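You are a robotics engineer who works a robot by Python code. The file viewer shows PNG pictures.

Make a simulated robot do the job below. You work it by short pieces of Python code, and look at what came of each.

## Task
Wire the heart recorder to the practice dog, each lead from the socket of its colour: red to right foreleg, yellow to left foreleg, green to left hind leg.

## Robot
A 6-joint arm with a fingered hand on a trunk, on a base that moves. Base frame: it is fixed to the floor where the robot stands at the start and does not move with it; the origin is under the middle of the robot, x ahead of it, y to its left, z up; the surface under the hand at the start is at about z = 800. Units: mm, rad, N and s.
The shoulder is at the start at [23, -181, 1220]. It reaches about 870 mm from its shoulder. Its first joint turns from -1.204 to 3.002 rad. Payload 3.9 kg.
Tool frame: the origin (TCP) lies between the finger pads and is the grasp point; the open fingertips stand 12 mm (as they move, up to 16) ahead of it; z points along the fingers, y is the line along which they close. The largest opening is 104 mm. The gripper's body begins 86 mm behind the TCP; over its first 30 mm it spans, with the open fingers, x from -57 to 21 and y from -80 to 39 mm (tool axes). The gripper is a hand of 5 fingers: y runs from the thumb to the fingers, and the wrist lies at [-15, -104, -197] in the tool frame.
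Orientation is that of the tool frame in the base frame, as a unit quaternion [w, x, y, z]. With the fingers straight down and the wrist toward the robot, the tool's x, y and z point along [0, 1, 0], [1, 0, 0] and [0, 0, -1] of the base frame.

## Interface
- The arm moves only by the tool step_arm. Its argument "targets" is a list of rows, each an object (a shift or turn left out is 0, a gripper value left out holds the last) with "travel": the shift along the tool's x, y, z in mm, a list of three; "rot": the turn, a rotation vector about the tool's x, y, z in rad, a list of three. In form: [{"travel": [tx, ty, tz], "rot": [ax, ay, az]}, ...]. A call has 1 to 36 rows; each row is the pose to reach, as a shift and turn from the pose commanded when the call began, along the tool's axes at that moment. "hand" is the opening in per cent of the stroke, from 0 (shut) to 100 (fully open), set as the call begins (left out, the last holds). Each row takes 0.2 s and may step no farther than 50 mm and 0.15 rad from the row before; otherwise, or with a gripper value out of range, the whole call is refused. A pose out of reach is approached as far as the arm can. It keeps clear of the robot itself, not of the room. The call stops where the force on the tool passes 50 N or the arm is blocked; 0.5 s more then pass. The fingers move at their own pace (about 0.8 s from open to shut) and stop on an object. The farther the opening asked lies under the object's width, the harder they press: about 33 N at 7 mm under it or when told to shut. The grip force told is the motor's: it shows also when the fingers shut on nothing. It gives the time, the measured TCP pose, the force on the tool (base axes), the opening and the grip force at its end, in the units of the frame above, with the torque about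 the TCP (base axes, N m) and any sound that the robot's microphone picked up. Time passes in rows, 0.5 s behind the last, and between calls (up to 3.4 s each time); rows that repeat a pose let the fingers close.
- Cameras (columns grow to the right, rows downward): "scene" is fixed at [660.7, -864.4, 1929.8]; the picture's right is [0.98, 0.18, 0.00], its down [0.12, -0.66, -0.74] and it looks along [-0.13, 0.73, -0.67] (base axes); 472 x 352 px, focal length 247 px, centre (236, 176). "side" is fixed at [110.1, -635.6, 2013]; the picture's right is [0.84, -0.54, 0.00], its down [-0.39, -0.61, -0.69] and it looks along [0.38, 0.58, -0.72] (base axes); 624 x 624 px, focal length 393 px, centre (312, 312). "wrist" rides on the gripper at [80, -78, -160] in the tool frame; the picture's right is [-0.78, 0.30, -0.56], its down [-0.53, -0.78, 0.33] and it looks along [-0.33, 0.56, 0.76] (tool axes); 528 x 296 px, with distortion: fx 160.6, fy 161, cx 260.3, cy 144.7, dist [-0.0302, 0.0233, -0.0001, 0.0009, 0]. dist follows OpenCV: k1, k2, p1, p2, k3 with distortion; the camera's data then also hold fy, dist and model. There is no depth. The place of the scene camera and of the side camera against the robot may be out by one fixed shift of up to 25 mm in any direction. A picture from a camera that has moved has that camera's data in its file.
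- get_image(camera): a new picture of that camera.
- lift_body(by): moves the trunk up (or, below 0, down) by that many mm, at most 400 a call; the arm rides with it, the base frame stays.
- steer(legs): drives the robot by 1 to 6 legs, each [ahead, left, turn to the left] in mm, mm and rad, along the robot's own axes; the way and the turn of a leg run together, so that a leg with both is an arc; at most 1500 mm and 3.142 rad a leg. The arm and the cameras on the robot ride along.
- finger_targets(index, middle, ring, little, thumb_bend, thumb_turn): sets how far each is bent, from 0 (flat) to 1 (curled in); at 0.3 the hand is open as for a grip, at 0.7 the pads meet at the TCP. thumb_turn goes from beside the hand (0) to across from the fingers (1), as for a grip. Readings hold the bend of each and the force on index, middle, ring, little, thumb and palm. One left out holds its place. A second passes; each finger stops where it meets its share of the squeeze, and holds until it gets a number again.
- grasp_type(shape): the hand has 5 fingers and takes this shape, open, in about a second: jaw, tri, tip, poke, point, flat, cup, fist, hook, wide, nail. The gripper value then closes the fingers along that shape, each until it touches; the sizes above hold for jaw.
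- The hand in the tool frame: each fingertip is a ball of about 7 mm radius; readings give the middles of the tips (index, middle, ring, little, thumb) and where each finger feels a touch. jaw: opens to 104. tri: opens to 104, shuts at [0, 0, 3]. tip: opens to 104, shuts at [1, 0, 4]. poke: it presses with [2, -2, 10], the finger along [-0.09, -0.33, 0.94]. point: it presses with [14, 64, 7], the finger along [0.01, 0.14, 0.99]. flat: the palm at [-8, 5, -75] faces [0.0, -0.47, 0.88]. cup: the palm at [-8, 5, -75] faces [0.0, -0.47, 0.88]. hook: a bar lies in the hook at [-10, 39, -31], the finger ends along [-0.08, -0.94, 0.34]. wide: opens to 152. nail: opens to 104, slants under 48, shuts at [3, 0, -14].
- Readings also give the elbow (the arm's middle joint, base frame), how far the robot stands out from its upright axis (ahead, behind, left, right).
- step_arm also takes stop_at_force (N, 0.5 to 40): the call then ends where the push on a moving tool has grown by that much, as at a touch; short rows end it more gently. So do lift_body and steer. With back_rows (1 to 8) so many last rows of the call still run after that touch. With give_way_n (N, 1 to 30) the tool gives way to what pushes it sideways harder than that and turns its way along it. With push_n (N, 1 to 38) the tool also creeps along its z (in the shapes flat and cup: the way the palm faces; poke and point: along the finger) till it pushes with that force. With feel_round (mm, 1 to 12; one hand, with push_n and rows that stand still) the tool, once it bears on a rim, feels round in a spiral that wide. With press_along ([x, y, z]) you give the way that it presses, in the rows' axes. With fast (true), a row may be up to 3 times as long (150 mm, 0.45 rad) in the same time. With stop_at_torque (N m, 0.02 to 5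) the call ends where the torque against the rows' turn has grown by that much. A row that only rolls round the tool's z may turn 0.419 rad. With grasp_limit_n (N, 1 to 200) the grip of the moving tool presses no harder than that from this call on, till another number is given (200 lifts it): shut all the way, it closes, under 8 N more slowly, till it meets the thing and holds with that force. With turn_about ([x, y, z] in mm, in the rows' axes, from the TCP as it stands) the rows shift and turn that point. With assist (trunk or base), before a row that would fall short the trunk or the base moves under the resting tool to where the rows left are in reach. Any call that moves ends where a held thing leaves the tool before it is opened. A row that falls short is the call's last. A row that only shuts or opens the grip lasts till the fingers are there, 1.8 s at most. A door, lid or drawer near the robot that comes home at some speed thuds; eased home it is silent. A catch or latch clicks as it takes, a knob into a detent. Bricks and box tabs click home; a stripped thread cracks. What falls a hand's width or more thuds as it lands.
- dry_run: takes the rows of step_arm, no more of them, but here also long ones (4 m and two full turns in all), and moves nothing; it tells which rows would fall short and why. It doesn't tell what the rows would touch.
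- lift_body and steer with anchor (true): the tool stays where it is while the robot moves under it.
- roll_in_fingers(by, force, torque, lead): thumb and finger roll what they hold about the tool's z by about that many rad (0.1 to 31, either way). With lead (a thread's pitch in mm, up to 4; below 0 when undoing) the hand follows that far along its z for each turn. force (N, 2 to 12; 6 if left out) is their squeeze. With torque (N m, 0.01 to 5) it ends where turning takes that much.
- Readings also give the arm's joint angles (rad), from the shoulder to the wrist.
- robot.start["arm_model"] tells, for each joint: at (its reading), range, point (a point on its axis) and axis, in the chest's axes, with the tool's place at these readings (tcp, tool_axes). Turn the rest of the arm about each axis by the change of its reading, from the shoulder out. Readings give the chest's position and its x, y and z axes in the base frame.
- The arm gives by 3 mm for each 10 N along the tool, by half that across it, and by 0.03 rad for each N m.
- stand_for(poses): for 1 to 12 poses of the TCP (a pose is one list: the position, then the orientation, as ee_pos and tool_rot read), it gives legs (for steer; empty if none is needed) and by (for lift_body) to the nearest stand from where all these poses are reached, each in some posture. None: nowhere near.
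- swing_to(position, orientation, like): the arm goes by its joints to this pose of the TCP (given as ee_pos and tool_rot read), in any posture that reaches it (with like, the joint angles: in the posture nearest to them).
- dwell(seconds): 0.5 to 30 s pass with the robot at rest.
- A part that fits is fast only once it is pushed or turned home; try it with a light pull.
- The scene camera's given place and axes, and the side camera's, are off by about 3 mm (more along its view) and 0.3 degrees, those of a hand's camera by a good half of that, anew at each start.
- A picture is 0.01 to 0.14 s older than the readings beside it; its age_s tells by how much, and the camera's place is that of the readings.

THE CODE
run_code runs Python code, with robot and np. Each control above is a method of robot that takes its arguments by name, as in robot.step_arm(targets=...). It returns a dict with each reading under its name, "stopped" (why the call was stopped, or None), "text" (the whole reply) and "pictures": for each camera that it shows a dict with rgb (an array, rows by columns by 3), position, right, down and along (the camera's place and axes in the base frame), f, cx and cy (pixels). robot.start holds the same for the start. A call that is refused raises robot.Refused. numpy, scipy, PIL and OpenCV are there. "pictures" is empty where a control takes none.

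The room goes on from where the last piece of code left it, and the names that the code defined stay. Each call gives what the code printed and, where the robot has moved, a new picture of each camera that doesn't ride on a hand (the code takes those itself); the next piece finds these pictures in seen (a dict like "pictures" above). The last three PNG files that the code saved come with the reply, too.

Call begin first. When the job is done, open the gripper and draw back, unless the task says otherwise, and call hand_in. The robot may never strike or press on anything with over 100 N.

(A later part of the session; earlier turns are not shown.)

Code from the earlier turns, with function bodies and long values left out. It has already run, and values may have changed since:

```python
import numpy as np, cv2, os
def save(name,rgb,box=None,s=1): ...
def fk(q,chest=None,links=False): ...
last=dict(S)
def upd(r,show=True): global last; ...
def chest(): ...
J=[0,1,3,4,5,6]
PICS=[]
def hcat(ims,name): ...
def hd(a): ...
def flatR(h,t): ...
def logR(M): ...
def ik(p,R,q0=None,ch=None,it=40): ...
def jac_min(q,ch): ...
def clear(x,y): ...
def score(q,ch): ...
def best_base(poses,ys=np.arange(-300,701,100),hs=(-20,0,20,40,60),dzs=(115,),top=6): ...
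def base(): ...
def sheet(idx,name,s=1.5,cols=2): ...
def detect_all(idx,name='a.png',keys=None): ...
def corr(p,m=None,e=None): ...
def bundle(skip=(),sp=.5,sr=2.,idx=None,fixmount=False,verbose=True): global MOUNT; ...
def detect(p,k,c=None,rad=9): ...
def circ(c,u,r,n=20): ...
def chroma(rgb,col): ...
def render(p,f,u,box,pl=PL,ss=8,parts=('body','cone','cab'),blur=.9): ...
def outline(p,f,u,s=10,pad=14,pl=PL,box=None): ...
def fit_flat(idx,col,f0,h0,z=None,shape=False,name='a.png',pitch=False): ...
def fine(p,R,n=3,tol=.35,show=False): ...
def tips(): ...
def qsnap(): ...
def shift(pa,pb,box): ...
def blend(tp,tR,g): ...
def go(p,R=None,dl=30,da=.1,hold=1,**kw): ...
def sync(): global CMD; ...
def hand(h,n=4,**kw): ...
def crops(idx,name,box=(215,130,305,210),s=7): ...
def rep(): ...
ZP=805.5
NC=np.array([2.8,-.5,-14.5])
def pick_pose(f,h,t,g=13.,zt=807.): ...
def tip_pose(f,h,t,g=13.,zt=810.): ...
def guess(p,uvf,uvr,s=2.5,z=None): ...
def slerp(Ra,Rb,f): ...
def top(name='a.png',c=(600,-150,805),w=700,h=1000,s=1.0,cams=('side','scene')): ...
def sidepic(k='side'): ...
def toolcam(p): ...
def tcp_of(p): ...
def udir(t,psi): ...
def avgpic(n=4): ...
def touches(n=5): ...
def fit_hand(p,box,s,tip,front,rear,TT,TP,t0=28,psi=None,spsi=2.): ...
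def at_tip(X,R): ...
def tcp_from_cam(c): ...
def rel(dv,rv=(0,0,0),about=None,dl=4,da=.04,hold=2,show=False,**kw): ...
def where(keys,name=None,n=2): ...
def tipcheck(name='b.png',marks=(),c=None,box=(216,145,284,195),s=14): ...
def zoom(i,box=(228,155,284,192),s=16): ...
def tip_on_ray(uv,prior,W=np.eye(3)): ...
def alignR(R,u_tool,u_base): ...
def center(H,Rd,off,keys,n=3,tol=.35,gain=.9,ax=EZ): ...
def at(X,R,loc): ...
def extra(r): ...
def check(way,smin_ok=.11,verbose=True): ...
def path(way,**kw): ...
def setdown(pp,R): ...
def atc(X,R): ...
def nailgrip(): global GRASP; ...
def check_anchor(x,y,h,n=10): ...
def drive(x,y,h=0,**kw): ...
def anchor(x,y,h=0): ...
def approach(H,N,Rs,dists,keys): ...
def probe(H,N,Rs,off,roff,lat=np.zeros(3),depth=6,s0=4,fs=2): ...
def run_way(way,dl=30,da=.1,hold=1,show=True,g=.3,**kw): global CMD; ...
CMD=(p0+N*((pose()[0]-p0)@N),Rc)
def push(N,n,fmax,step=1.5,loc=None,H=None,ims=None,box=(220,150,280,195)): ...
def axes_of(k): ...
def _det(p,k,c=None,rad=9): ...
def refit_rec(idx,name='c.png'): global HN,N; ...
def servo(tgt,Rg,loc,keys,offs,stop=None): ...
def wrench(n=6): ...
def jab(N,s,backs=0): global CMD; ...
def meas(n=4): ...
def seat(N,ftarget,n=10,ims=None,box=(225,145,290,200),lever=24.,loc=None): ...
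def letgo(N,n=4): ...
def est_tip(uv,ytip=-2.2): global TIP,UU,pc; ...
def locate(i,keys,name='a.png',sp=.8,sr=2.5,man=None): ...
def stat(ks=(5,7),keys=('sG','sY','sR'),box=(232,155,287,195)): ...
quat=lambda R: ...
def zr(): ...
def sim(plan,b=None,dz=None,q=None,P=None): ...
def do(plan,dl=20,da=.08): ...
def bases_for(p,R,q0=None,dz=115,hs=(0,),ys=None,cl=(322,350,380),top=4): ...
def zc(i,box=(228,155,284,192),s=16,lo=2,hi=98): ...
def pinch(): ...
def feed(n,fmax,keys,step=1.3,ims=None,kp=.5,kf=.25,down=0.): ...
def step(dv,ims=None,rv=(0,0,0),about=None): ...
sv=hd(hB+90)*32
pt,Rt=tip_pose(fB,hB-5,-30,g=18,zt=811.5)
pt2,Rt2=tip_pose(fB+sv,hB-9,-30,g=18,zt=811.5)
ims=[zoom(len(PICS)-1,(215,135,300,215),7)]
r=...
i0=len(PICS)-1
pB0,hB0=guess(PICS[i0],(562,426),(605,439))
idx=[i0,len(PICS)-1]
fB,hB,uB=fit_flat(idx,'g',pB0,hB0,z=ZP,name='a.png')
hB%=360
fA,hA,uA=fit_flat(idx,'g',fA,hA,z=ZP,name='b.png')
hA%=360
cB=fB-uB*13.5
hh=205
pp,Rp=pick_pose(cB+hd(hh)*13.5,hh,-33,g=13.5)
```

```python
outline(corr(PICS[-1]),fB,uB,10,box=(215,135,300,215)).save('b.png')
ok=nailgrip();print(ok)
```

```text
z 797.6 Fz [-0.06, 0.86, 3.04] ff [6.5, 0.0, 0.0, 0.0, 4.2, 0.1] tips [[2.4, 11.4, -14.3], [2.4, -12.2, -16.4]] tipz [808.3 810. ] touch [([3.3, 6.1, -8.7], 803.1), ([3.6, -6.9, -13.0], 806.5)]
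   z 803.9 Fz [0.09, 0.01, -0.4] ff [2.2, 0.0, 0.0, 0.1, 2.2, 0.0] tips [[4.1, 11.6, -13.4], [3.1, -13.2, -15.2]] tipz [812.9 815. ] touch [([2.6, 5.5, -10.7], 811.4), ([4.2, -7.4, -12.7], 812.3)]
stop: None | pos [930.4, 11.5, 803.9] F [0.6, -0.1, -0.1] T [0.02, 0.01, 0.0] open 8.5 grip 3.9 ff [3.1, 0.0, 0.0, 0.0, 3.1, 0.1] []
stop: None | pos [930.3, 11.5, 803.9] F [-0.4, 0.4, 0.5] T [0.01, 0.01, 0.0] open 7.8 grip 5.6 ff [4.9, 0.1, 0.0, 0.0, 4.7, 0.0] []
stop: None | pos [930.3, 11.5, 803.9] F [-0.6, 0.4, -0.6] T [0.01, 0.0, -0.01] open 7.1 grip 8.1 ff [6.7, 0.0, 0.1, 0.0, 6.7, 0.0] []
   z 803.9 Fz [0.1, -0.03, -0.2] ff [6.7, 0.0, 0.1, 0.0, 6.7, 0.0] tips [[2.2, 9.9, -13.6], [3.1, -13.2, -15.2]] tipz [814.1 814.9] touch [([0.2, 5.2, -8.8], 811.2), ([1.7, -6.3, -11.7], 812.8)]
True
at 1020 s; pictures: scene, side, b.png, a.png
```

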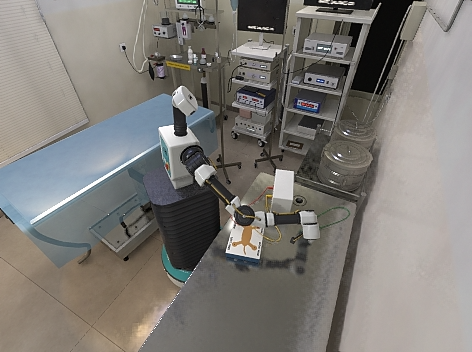

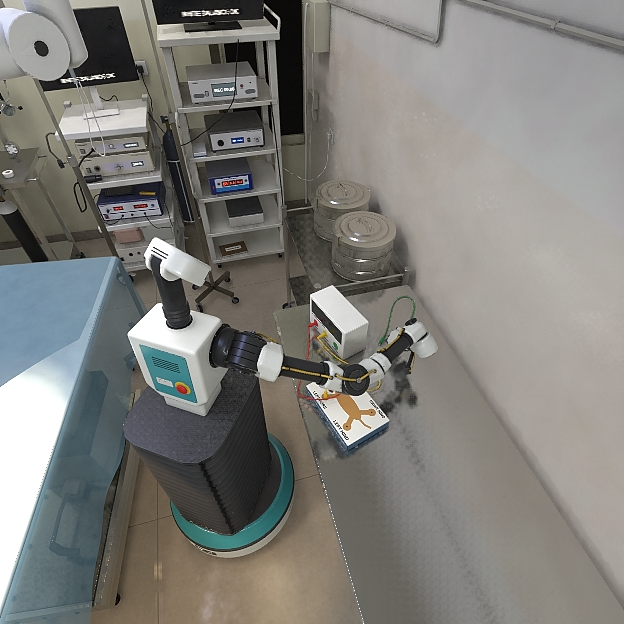

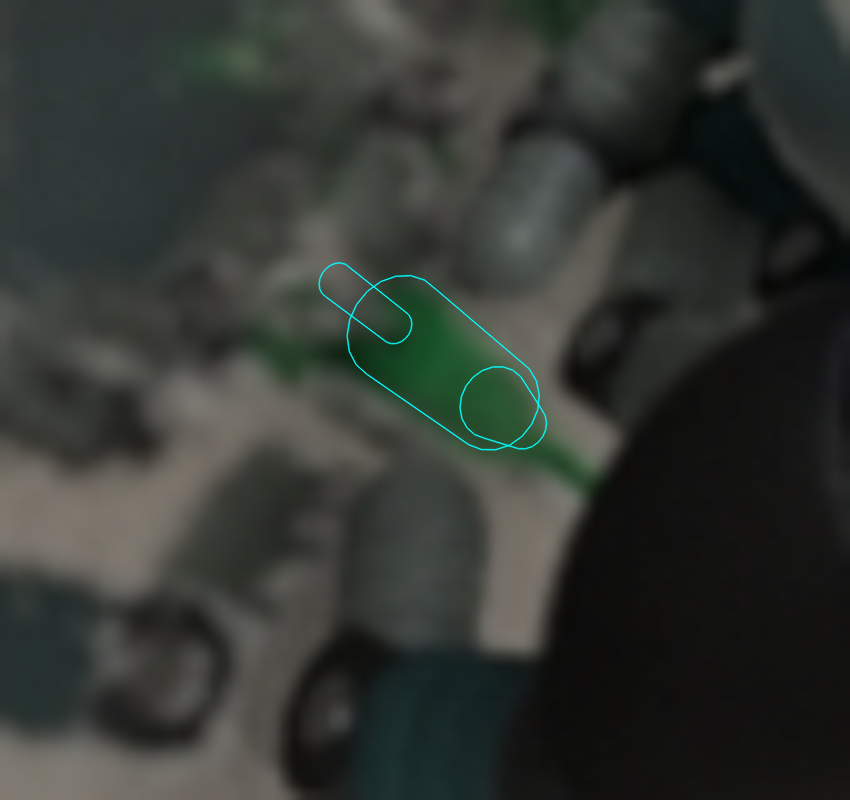

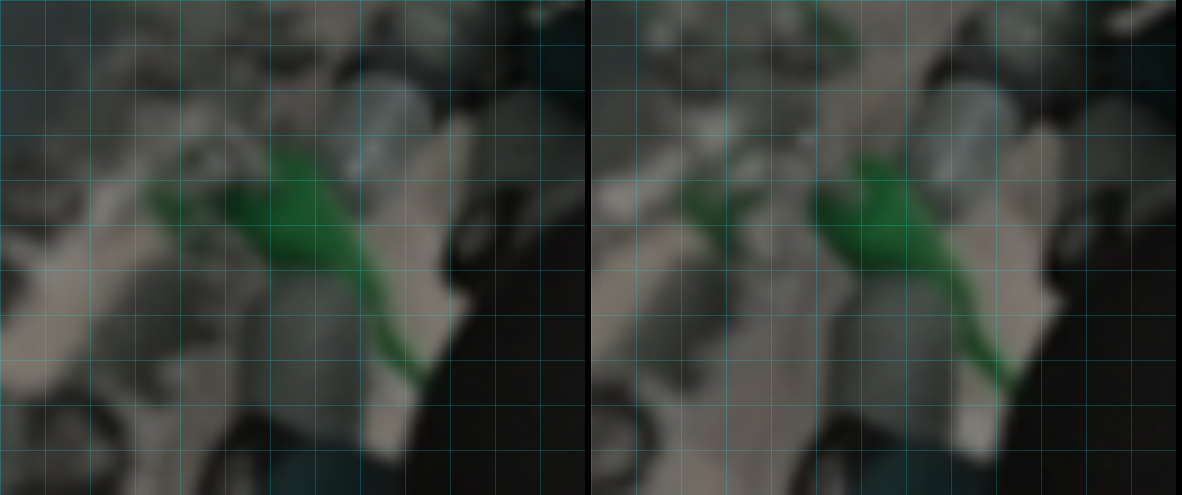

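```python
rel([0,0,18],dl=4)
pl=[('go',(870,-100,828),flatR(200,-32)),('go',(815,-230,828),flatR(188,-32)),('ride',85,-135,38)]
sim(pl+[('ride',-6,-421,38)]);print('---')
ok=do(pl,dl=10,da=.04);avgpic(2);save('w.png',PICS[-1]['rgb'],None,2.5);top('b.png',(800,-250,805),800,1000,.9)
```

```text
go [ 870. -100.  828.] base [176. 152.] 38 q [-0.14  1.43  1.13  2.38 -1.05 -2.23] smin 0.09 err 0.000 q2 0.99 clear [327. 415.] elbow [ 528. -221. 1122.]
go [ 815. -230.  828.] base [176. 152.] 38 q [-0.75  1.62  0.69  2.86 -1.23 -2.64] smin 0.02 err 0.404 q2 1.50 clear [327. 415.] elbow [ 540. -216. 1163.]
ride [ 723. -519.  828.] base [  85. -135.] 38 q [-0.75  1.62  0.69  2.86 -1.23 -2.64] smin 0.03 err 0.404 q2 1.62 clear [327. 450.] elbow [ 448. -504. 1163.]
ride [ 632. -805.  828.] base [  -6. -421.] 38 q [-0.75  1.62  0.69  2.86 -1.23 -2.64] smin 0.03 err 0.404 q2 1.62 clear [326. 484.] elbow [ 357. -790. 1163.]
---
[ 870. -100.  828.] q [-0.24  1.51  1.12  2.55 -1.02 -2.31] smin 0.07 err 0.000 q2min 1.04 elbow [ 538. -216. 1142.]
Traceback (most recent call last):
  File "code152", line 4, in <module>
    ok=do(pl,dl=10,da=.04);avgpic(2);save('w.png',PICS[-1]['rgb'],None,2.5);top('b.png',(800,-250,805),800,1000,.9)
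  File "code120", line 21, in do
    if st[0]=='go':r=path([(np.array(st[1],float),st[2])],dl=dl,da=da,show=False)
                     ~~~~^^^^^^^^^^^^^^^^^^^^^^^^^^^^^^^^^^^^^^^^^^^^^^^^^^^^^^^^
  File "code59", line 13, in path
    assert check(way),'path not ok'
           ~~~~~^^^^^
AssertionError: path not ok
at 1022 s; pictures: scene, side
```

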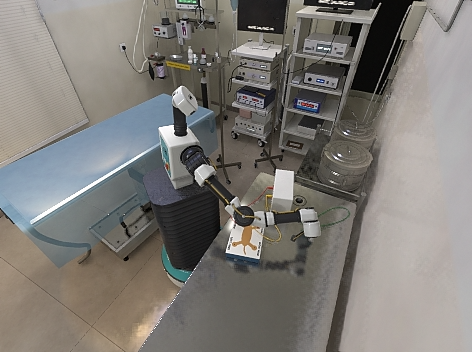

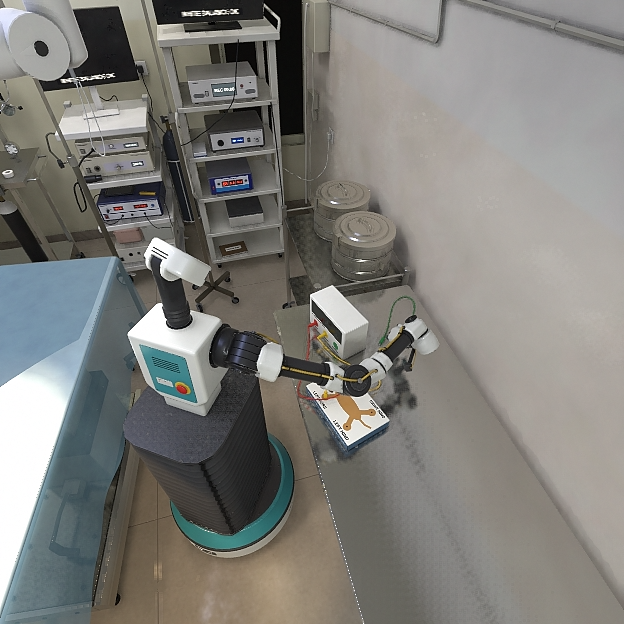

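```python
rel([0,0,8],dl=4)
ok=do([('ride',130,8,38),('ride',85,-135,38)]);avgpic(2);save('w.png',PICS[-1]['rgb'],None,2.5);top('b.png',(800,-250,805),800,1000,.9)
```

```text
stop: None | pos [887.5, -132.2, 829.2] F [-0.2, -0.2, 1.1] T [0.0, 0.01, 0.03] open 7.1 grip 7.3 ff [6.6, 0.1, 0.0, 0.0, 6.7, 0.0] []
base [130.6     7.5     0.671] []
   -> [ 888. -132.  829.] open 7.1 F [-0.2, -0.2, 1.1] []
stop: None | pos [841.2, -275.5, 827.7] F [0.3, -1.0, 0.2] T [0.02, 0.02, -0.03] open 7.1 grip 8.3 ff [6.6, 0.0, 0.1, 0.1, 6.7, 0.1] []
base [  85.7   -135.6      0.665] []
   -> [ 841. -276.  828.] open 7.1 F [0.3, -1.0, 0.2] []
at 1027 s; pictures: scene, side, w.png, b.png
```

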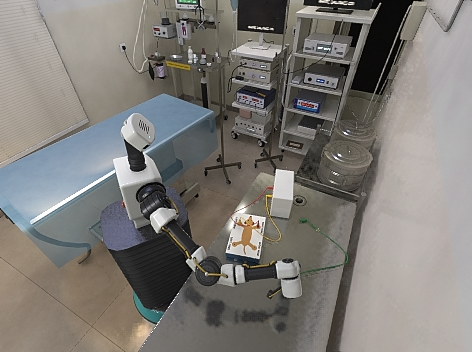

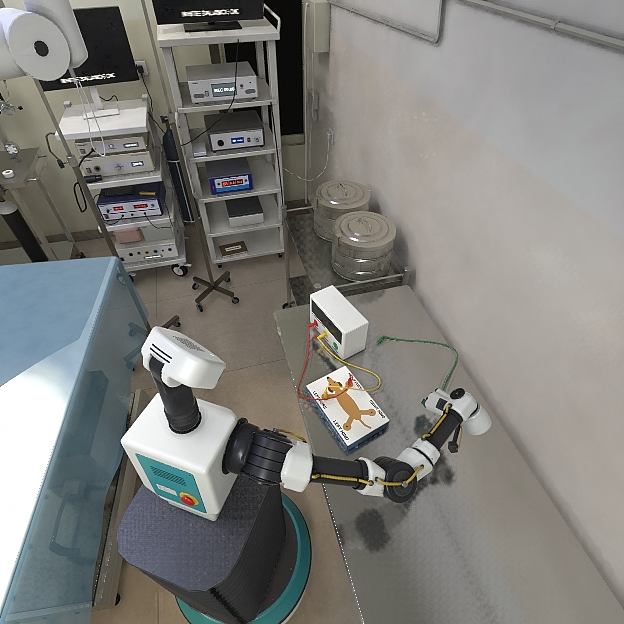

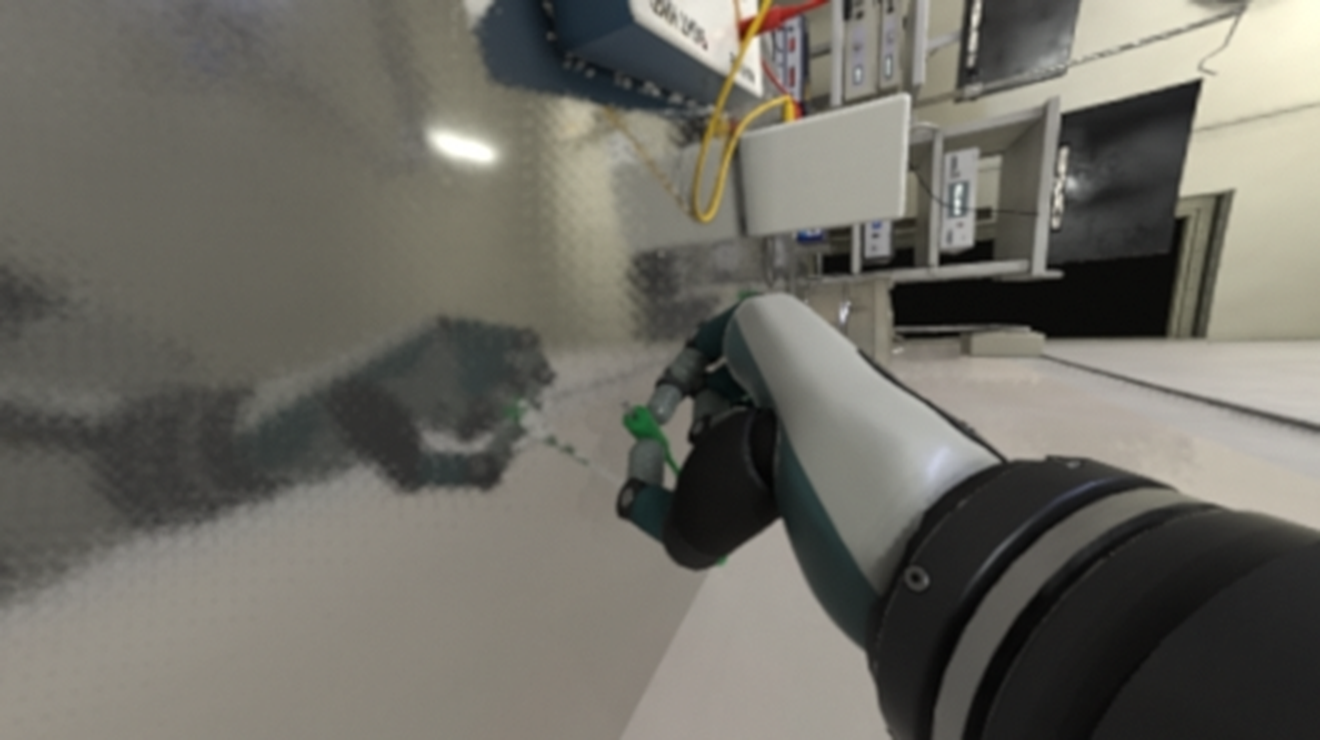

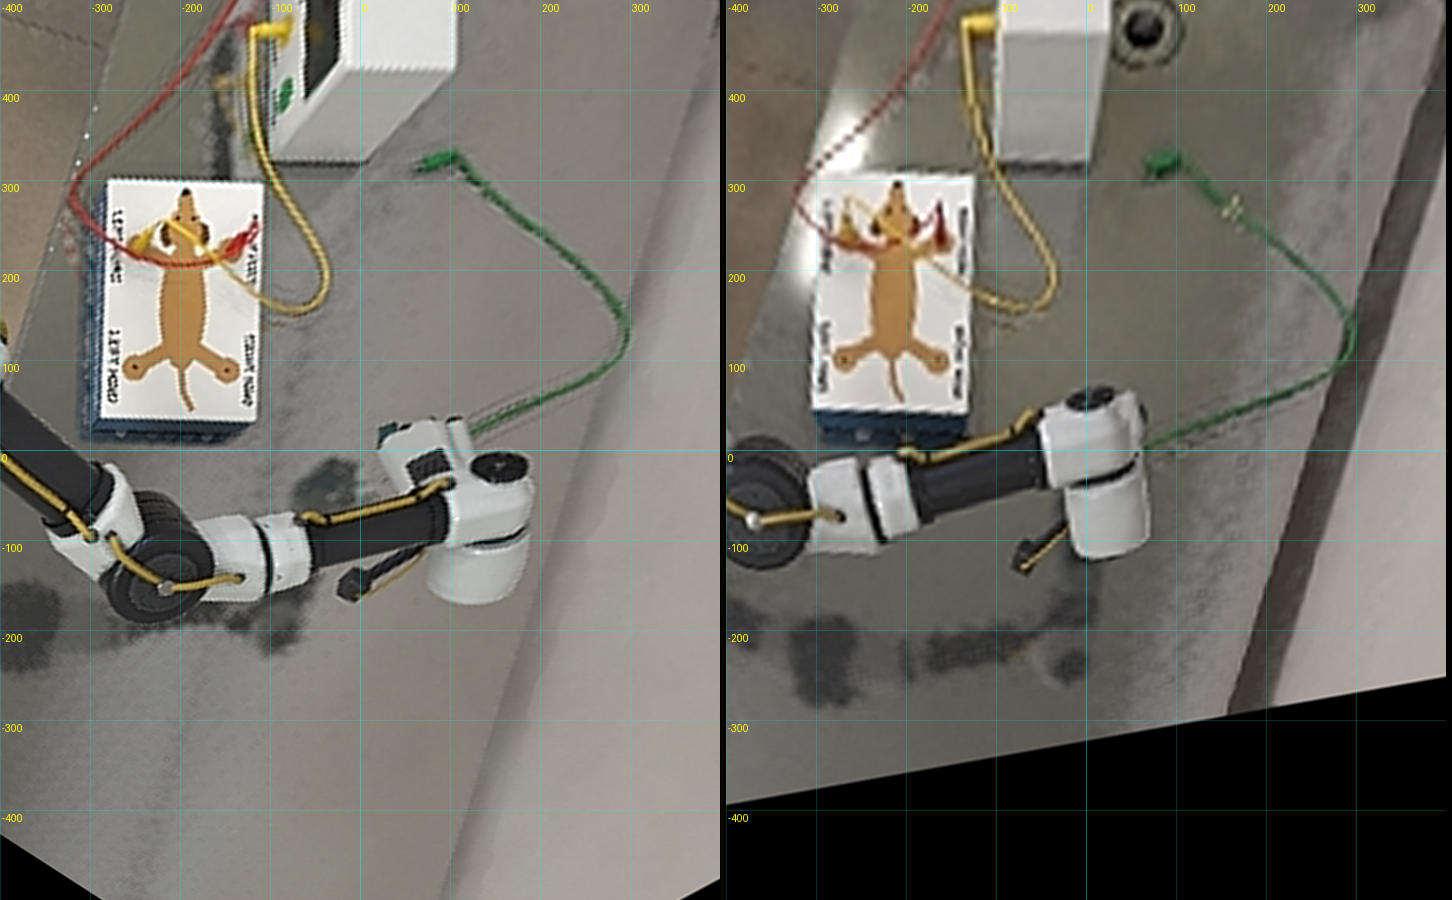

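```python
ok=do([('ride',85,-135,19),('ride',85,-135,0)]);avgpic(2);save('w.png',PICS[-1]['rgb'],None,2.5);top('b.png',(750,-350,805),800,1100,.85)
```

```text
stop: None | pos [747.9, -526.1, 829.4] F [-0.6, -0.1, 0.2] T [0.03, 0.01, 0.0] open 7.1 grip 7.5 ff [6.6, 0.0, 0.0, 0.1, 6.5, 0.0] []
base [  88.1  -134.      0.32] []
   -> [ 748. -526.  829.] open 7.1 F [-0.6, -0.1, 0.2] []
stop: None | pos [585.7, -717.1, 828.8] F [-0.2, -0.2, 0.1] T [0.0, 0.01, 0.0] open 7.0 grip 8.1 ff [6.5, 0.1, 0.0, 0.1, 6.5, 0.0] []
base [  86.5   -132.8     -0.002] []
   -> [ 586. -717.  829.] open 7.0 F [-0.2, -0.2, 0.1] []
at 1031 s; pictures: scene, side, w.png, b.png
```

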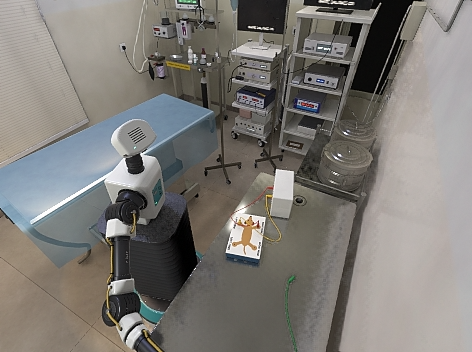

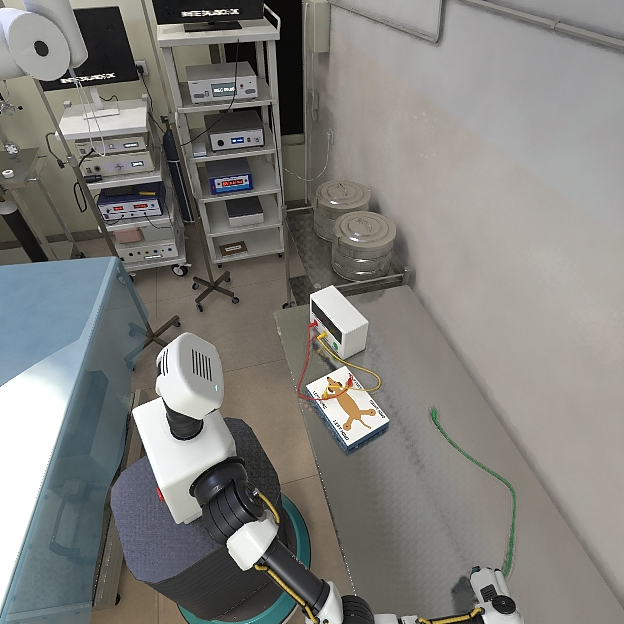

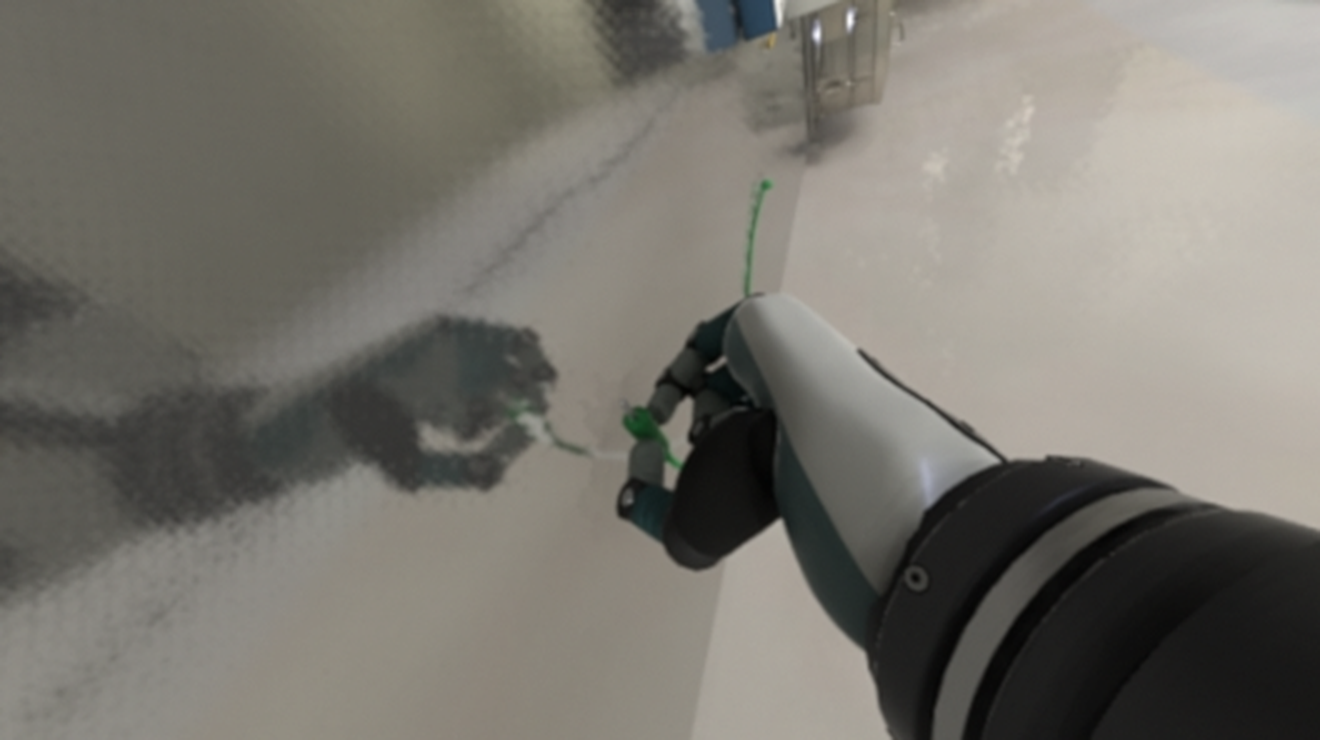

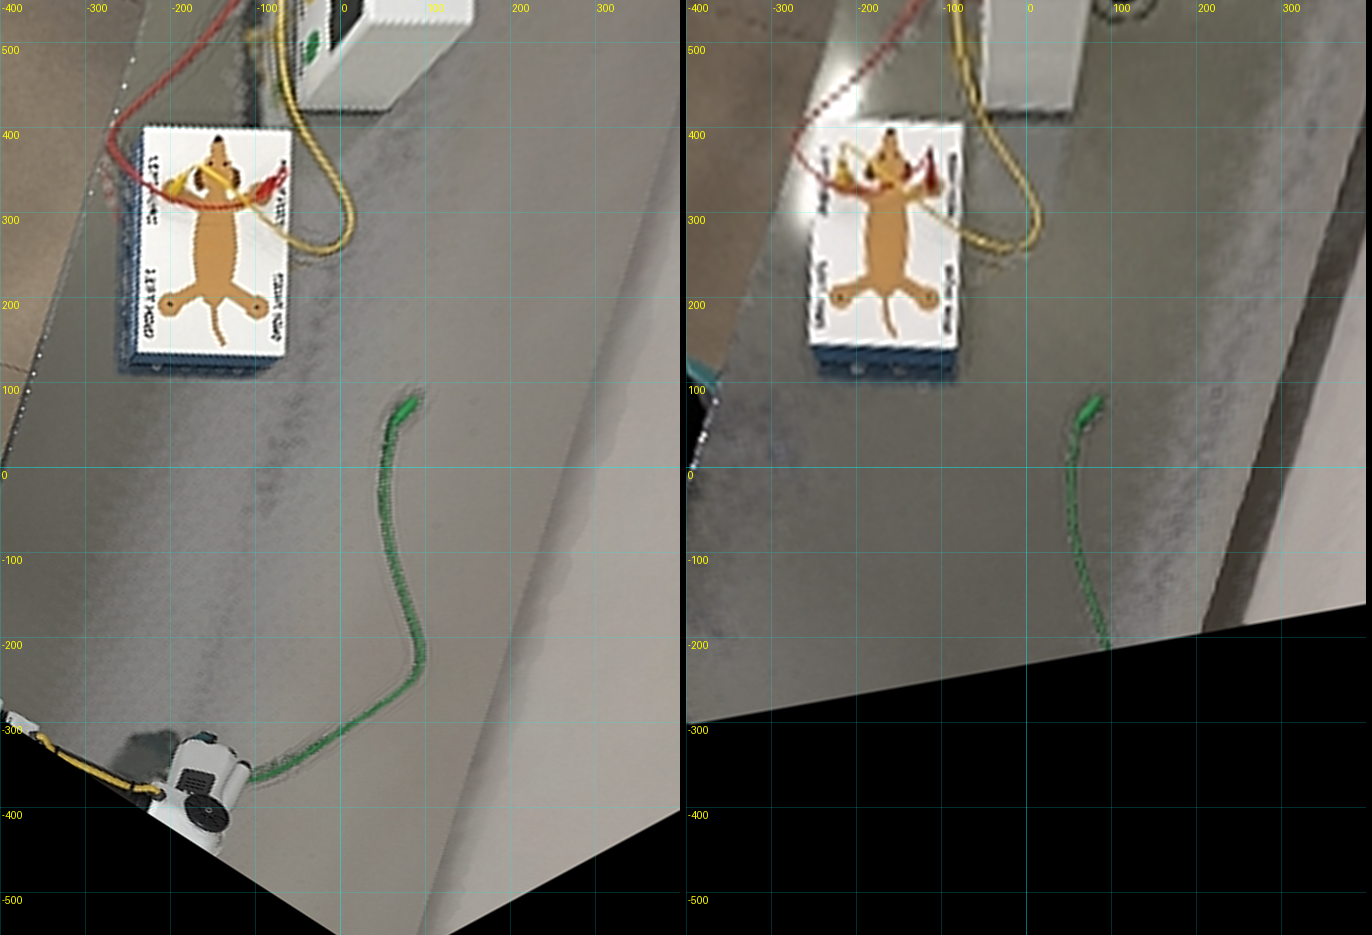

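```python
for (X,Y,hh) in [(560,-540,135),(580,-500,125),(600,-520,120)]:
  for bxy in [(86,-133),(55,-235)]:
    print((X,Y,hh),bxy)
    sim([('lift',47),('anchor',*bxy,0),('go',(X+5,Y-70,860),flatR(hh+12,-33)),('go',(X,Y,800),flatR(hh,-33)),('go',(X,Y,830),flatR(hh,0)),('go',(X,Y,794),flatR(hh,28))])
```

```text
(560, -540, 135) (86, -133)
lift [ 586. -717.  876.] base [  86. -133.] 0 q [ 0.59  0.96  0.94  1.57 -1.4  -2.06] smin 0.15 err 0.000 q2 0.96 clear [326. 450.] elbow [ 231. -588. 1073.]
anchor [ 586. -717.  876.] base [  86. -133.] 0 q [ 0.59  0.96  0.94  1.58 -1.4  -2.06] smin 0.15 err 0.000 q2 0.96 clear [326. 450.] elbow [ 231. -589. 1073.]
go [ 565. -610.  860.] base [  86. -133.] 0 q [-0.1   1.14  1.78  1.33 -0.69 -1.11] smin 0.17 err 0.000 q2 1.00 clear [326. 450.] elbow [ 117. -617. 1077.]
go [ 560. -540.  800.] base [  86. -133.] 0 q [-0.07  0.68  1.87  0.65 -0.85 -0.78] smin 0.20 err 0.000 q2 0.68 clear [326. 450.] elbow [ 106. -525.  960.]
go [ 560. -540.  830.] base [  86. -133.] 0 q [ 0.28  0.79  1.59  1.24 -1.34 -0.77] smin 0.29 err 0.000 q2 0.71 clear [326. 450.] elbow [ 190. -552. 1000.]
go [ 560. -540.  794.] base [  86. -133.] 0 q [ 0.81  0.6   0.67  1.2  -1.71 -1.04] smin 0.09 err 0.000 q2 0.60 clear [326. 450.] elbow [ 317. -504. 1042.]
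(560, -540, 135) (55, -235)
lift [ 586. -717.  876.] base [  86. -133.] 0 q [ 0.59  0.96  0.94  1.57 -1.4  -2.06] smin 0.15 err 0.000 q2 0.96 clear [326. 450.] elbow [ 231. -588. 1073.]
anchor [ 586. -717.  876.] base [  55. -235.] 0 q [ 0.4   0.9   1.38  1.49 -1.24 -1.72] smin 0.16 err 0.000 q2 0.90 clear [325. 464.] elbow [ 175. -678. 1036.]
go [ 565. -610.  860.] base [  55. -235.] 0 q [ 0.1   0.71  1.91  0.87 -1.05 -0.98] smin 0.26 err 0.000 q2 0.71 clear [325. 464.] elbow [ 120. -634.  970.]
go [ 560. -540.  800.] base [  55. -235.] 0 q [ 0.08  0.26  1.9   0.34 -1.09 -0.9 ] smin 0.32 err 0.000 q2 0.26 clear [325. 464.] elbow [ 118. -503.  900.]
go [ 560. -540.  830.] base [  55. -235.] 0 q [ 0.36  0.48  1.69  0.92 -1.49 -0.65] smin 0.38 err 0.000 q2 0.28 clear [325. 464.] elbow [ 195. -572.  949.]
go [ 560. -540.  794.] base [  55. -235.] 0 q [ 0.66  0.46  1.04  1.17 -1.66 -0.76] smin 0.22 err 0.000 q2 0.46 clear [325. 464.] elbow [ 271. -566.  993.]
(580, -500, 125) (86, -133)
lift [ 586. -717.  876.] base [  86. -133.] 0 q [ 0.59  0.96  0.94  1.57 -1.4  -2.06] smin 0.15 err 0.000 q2 0.96 clear [326. 450.] elbow [ 231. -588. 1073.]
anchor [ 586. -717.  876.] base [  86. -133.] 0 q [ 0.59  0.96  0.94  1.58 -1.4  -2.06] smin 0.15 err 0.000 q2 0.96 clear [326. 450.] elbow [ 231. -589. 1073.]
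go [ 585. -570.  860.] base [  86. -133.] 0 q [ 0.02  0.85  1.87  0.84 -0.9  -0.79] smin 0.18 err 0.000 q2 0.85 clear [326. 450.] elbow [ 131. -566. 1001.]
go [ 580. -500.  800.] base [  86. -133.] 0 q [ 0.04  0.39  1.87  0.3  -1.01 -0.67] smin 0.29 err 0.000 q2 0.39 clear [326. 450.] elbow [ 136. -444.  913.]
go [ 580. -500.  830.] base [  86. -133.] 0 q [ 0.28  0.65  1.69  1.   -1.33 -0.52] smin 0.34 err 0.000 q2 0.43 clear [326. 450.] elbow [ 197. -518.  971.]
go [ 580. -500.  794.] base [  86. -133.] 0 q [ 0.6   0.6   1.04  1.29 -1.56 -0.7 ] smin 0.21 err 0.000 q2 0.60 clear [326. 450.] elbow [ 276. -503. 1001.]
(580, -500, 125) (55, -235)
lift [ 586. -717.  876.] base [  86. -133.] 0 q [ 0.59  0.96  0.94  1.57 -1.4  -2.06] smin 0.15 err 0.000 q2 0.96 clear [326. 450.] elbow [ 231. -588. 1073.]
anchor [ 586. -717.  876.] base [  55. -235.] 0 q [ 0.4   0.9   1.38  1.49 -1.24 -1.72] smin 0.16 err 0.000 q2 0.90 clear [325. 464.] elbow [ 175. -678. 1036.]
go [ 585. -570.  860.] base [  55. -235.] 0 q [ 0.2   0.41  1.91  0.49 -1.2  -0.86] smin 0.26 err 0.000 q2 0.41 clear [325. 464.] elbow [ 153. -550.  923.]
go [ 580. -500.  800.] base [  55. -235.] 0 q [ 0.17  0.    1.81 -0.01 -1.09 -0.8 ] smin 0.37 err 0.000 q2 0.00 clear [325. 464.] elbow [ 146. -421.  894.]
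go [ 580. -500.  830.] base [  55. -235.] 0 q [ 0.38  0.31  1.72  0.66 -1.48 -0.49] smin 0.41 err 0.000 q2 0.03 clear [325. 464.] elbow [ 208. -519.  931.]
go [ 580. -500.  794.] base [  55. -235.] 0 q [ 0.57  0.4   1.22  1.11 -1.53 -0.52] smin 0.28 err 0.000 q2 0.32 clear [325. 464.] elbow [ 255. -549.  970.]
(600, -520, 120) (86, -133)
lift [ 586. -717.  876.] base [  86. -133.] 0 q [ 0.59  0.96  0.94  1.57 -1.4  -2.06] smin 0.15 err 0.000 q2 0.96 clear [326. 450.] elbow [ 231. -588. 1073.]
anchor [ 586. -717.  876.] base [  86. -133.] 0 q [ 0.59  0.96  0.94  1.58 -1.4  -2.06] smin 0.15 err 0.000 q2 0.96 clear [326. 450.] elbow [ 231. -589. 1073.]
go [ 605. -590.  860.] base [  86. -133.] 0 q [ 0.12  0.78  1.77  0.77 -0.95 -0.78] smin 0.18 err 0.000 q2 0.78 clear [326. 450.] elbow [ 155. -550.  987.]
go [ 600. -520.  800.] base [  86. -133.] 0 q [ 0.12  0.38  1.77  0.24 -1.   -0.62] smin 0.33 err 0.000 q2 0.38 clear [326. 450.] elbow [ 160. -440.  915.]
go [ 600. -520.  830.] base [  86. -133.] 0 q [ 0.35  0.63  1.59  0.95 -1.32 -0.5 ] smin 0.34 err 0.000 q2 0.41 clear [326. 450.] elbow [ 215. -513.  973.]
go [ 600. -520.  794.] base [  86. -133.] 0 q [ 0.69  0.59  0.88  1.25 -1.51 -0.73] smin 0.16 err 0.000 q2 0.59 clear [326. 450.] elbow [ 297. -502. 1018.]
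(600, -520, 120) (55, -235)
lift [ 586. -717.  876.] base [  86. -133.] 0 q [ 0.59  0.96  0.94  1.57 -1.4  -2.06] smin 0.15 err 0.000 q2 0.96 clear [326. 450.] elbow [ 231. -588. 1073.]
anchor [ 586. -717.  876.] base [  55. -235.] 0 q [ 0.4   0.9   1.38  1.49 -1.24 -1.72] smin 0.16 err 0.000 q2 0.90 clear [325. 464.] elbow [ 175. -678. 1036.]
go [ 605. -590.  860.] base [  55. -235.] 0 q [ 0.27  0.39  1.82  0.43 -1.18 -0.83] smin 0.27 err 0.000 q2 0.39 clear [325. 464.] elbow [ 173. -546.  927.]
go [ 600. -520.  800.] base [  55. -235.] 0 q [ 0.23  0.03  1.71 -0.06 -1.07 -0.71] smin 0.40 err 0.000 q2 0.03 clear [325. 464.] elbow [ 167. -429.  899.]
go [ 600. -520.  830.] base [  55. -235.] 0 q [ 0.43  0.32  1.63  0.63 -1.44 -0.45] smin 0.43 err 0.000 q2 0.06 clear [325. 464.] elbow [ 222. -523.  939.]
go [ 600. -520.  794.] base [  55. -235.] 0 q [ 0.63  0.42  1.12  1.1  -1.47 -0.52] smin 0.25 err 0.000 q2 0.34 clear [325. 464.] elbow [ 267. -553.  982.]
at 1031 s; pictures: none, as the robot has not moved
```

```python
pl=[('lift',47),('anchor',62,-212,0),('go',(575,-620,850),flatR(148,-33)),('go',(570,-530,825),flatR(128,-33))]
ok=do(pl,dl=10,da=.04)
avgpic(2);ims=[zoom(len(PICS)-1,(215,135,300,215),7)]
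assert ok
r=go(np.array([570,-530,791.]),CMD[1],dl=1.5,stop_at_force=2.5,hold=0,show=False);r=upd(robot.step_arm(targets=[{}]*3),False);rep()
avgpic(2);ims.append(zoom(len(PICS)-1,(215,135,300,215),7));hcat(ims,'a.png');top('b.png',(700,-400,805),700,900,.9)
```

```text
stop: None | pos [585.1, -715.6, 875.1] F [-0.1, -0.2, 0.1] T [0.01, -0.01, 0.02] open 7.0 grip 7.8 ff [6.4, 0.1, 0.0, 0.1, 6.6, 0.1] []
   -> [ 585. -716.  875.] open 7.0 F [-0.1, -0.2, 0.1] []
anchor q [ 0.4   0.93  1.31  1.54 -1.25 -1.78] smin 0.16 err 0.000 q2min 0.93 clear [325. 460.]
stop: None | pos [583.8, -717.6, 875.7] F [-0.1, 0.0, -0.1] T [0.0, -0.02, -0.03] open 7.0 grip 8.0 ff [6.5, 0.0, 0.0, 0.0, 6.5, 0.0] []
base [  58.4   -213.7     -0.006] []
   -> [ 584. -718.  876.] open 7.0 F [-0.1, 0.0, -0.1] []
[ 575. -620.  850.] q [ 0.13  0.76  1.8   0.98 -1.   -1.09] smin 0.25 err 0.000 q2min 0.76 elbow [ 128. -625.  982.]
   -> [ 576. -620.  850.] open 7.4 F [0.3, 0.5, -0.5] []
[ 570. -530.  825.] q [ 0.13  0.23  1.91  0.22 -1.15 -0.78] smin 0.33 err 0.000 q2min 0.23 elbow [ 136. -473.  902.]
   -> [ 571. -531.  825.] open 7.4 F [0.4, -0.2, -0.7] []
   z 798.1 Fz [-0.21, -0.07, 0.31] ff [7.4, 0.0, 0.0, 0.1, 7.3, 0.1] tips [[2.6, 10.4, -14.3], [3.0, -11.5, -15.2]] tipz [808.6 809.3] touch [([-0.3, 5.7, -8.6], 805.4), ([1.0, -7.3, -11.5], 807.2)]
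at 1046 s; pictures: scene, side, a.png, b.png
```

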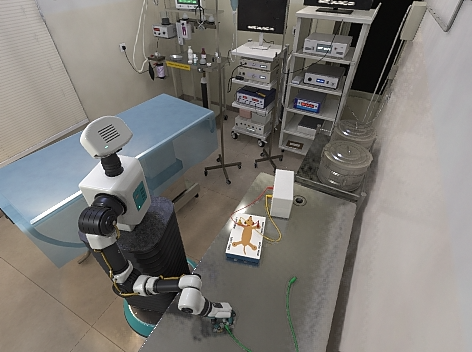

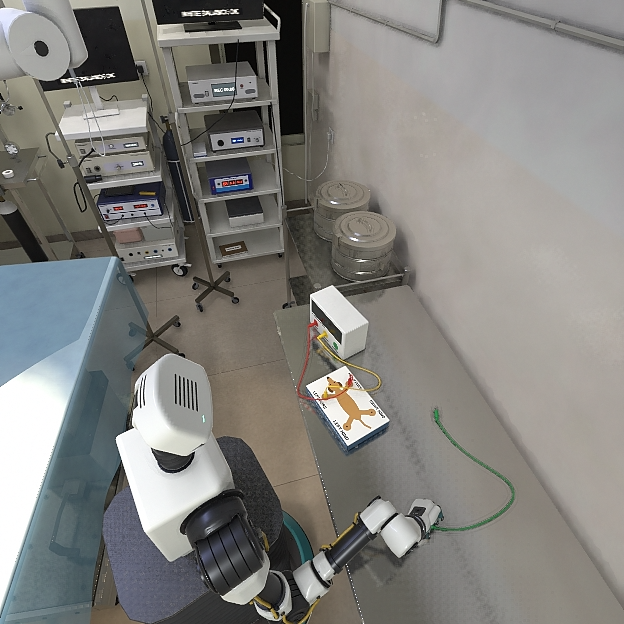

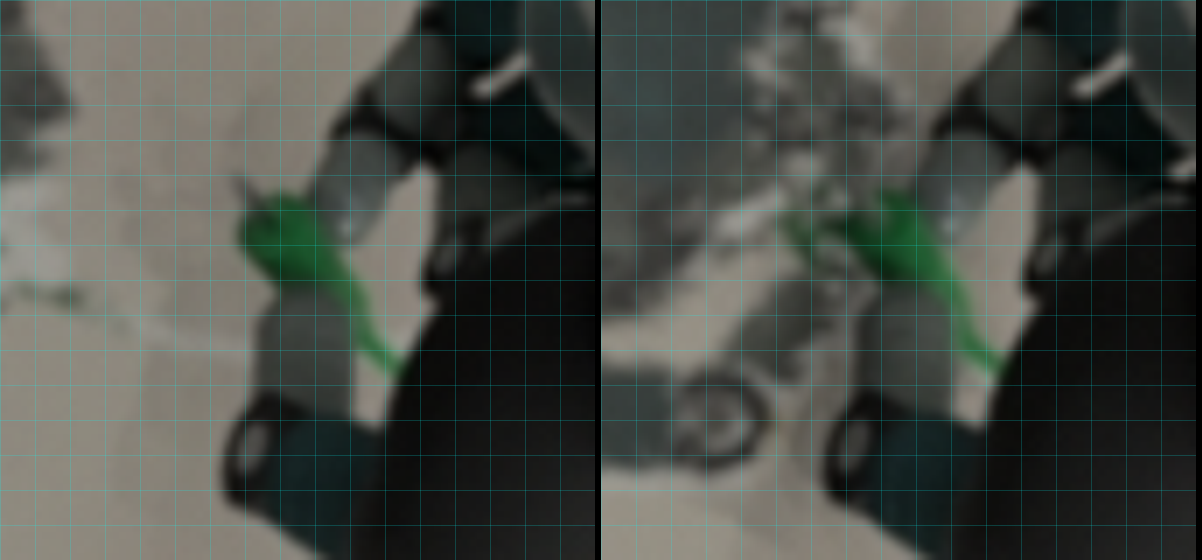

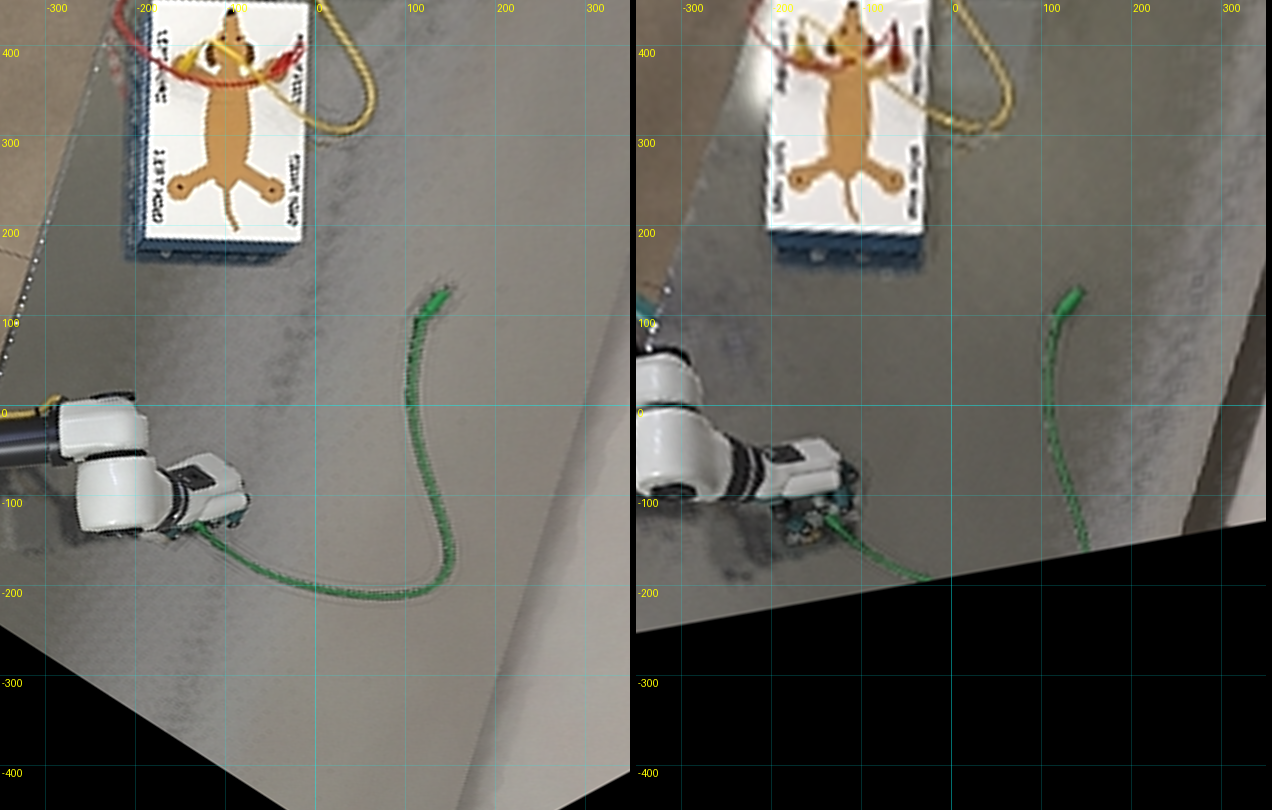

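```python
hand(22,8,grasp_limit_n=5);sync();p,R=CMD;cB=p+R@NC
rel([0,0,35],dl=5)
f0=np.array([cB[0],cB[1],ZP])+hd(128)*13
pp,Rp=pick_pose(f0,128,28,g=13.5)
path([(pp+[0,0,55],flatR(128,0)),(pp-hd(128)*35+[0,0,50],Rp)],show=False,hold=2,da=.08);avgpic(3);idx=[len(PICS)-1]
path([(pp-hd(128)*22+[0,0,36],Rp)],show=False,hold=2);avgpic(3);idx.append(len(PICS)-1)
save('w.png',PICS[-1]['rgb'],None,2.5)
hcat([outline(corr(PICS[i]),f0,hd(128),8,16) for i in idx],'a.png')
```

```text
stop: None | pos [568.6, -529.7, 797.8] F [-0.7, -0.9, -0.3] T [0.01, -0.02, 0.0] open 22.9 grip 0.0 ff [0.0, 0.0, 0.0, 0.1, 0.0, 0.0] []
[ 560. -519.  848.] q [ 0.34  0.49  1.78  0.86 -1.48 -0.49] smin 0.36 err 0.000 q2min 0.28 elbow [ 190. -552.  948.]
[ 581. -546.  843.] q [ 0.71  0.53  1.09  1.21 -1.66 -0.62] smin 0.23 err 0.000 q2min 0.51 elbow [ 276. -563. 1011.]
[ 573. -536.  829.] q [ 0.64  0.53  1.16  1.22 -1.63 -0.59] smin 0.24 err 0.000 q2min 0.53 elbow [ 264. -563.  996.]
at 1055 s; pictures: scene, side, w.png, a.png
```

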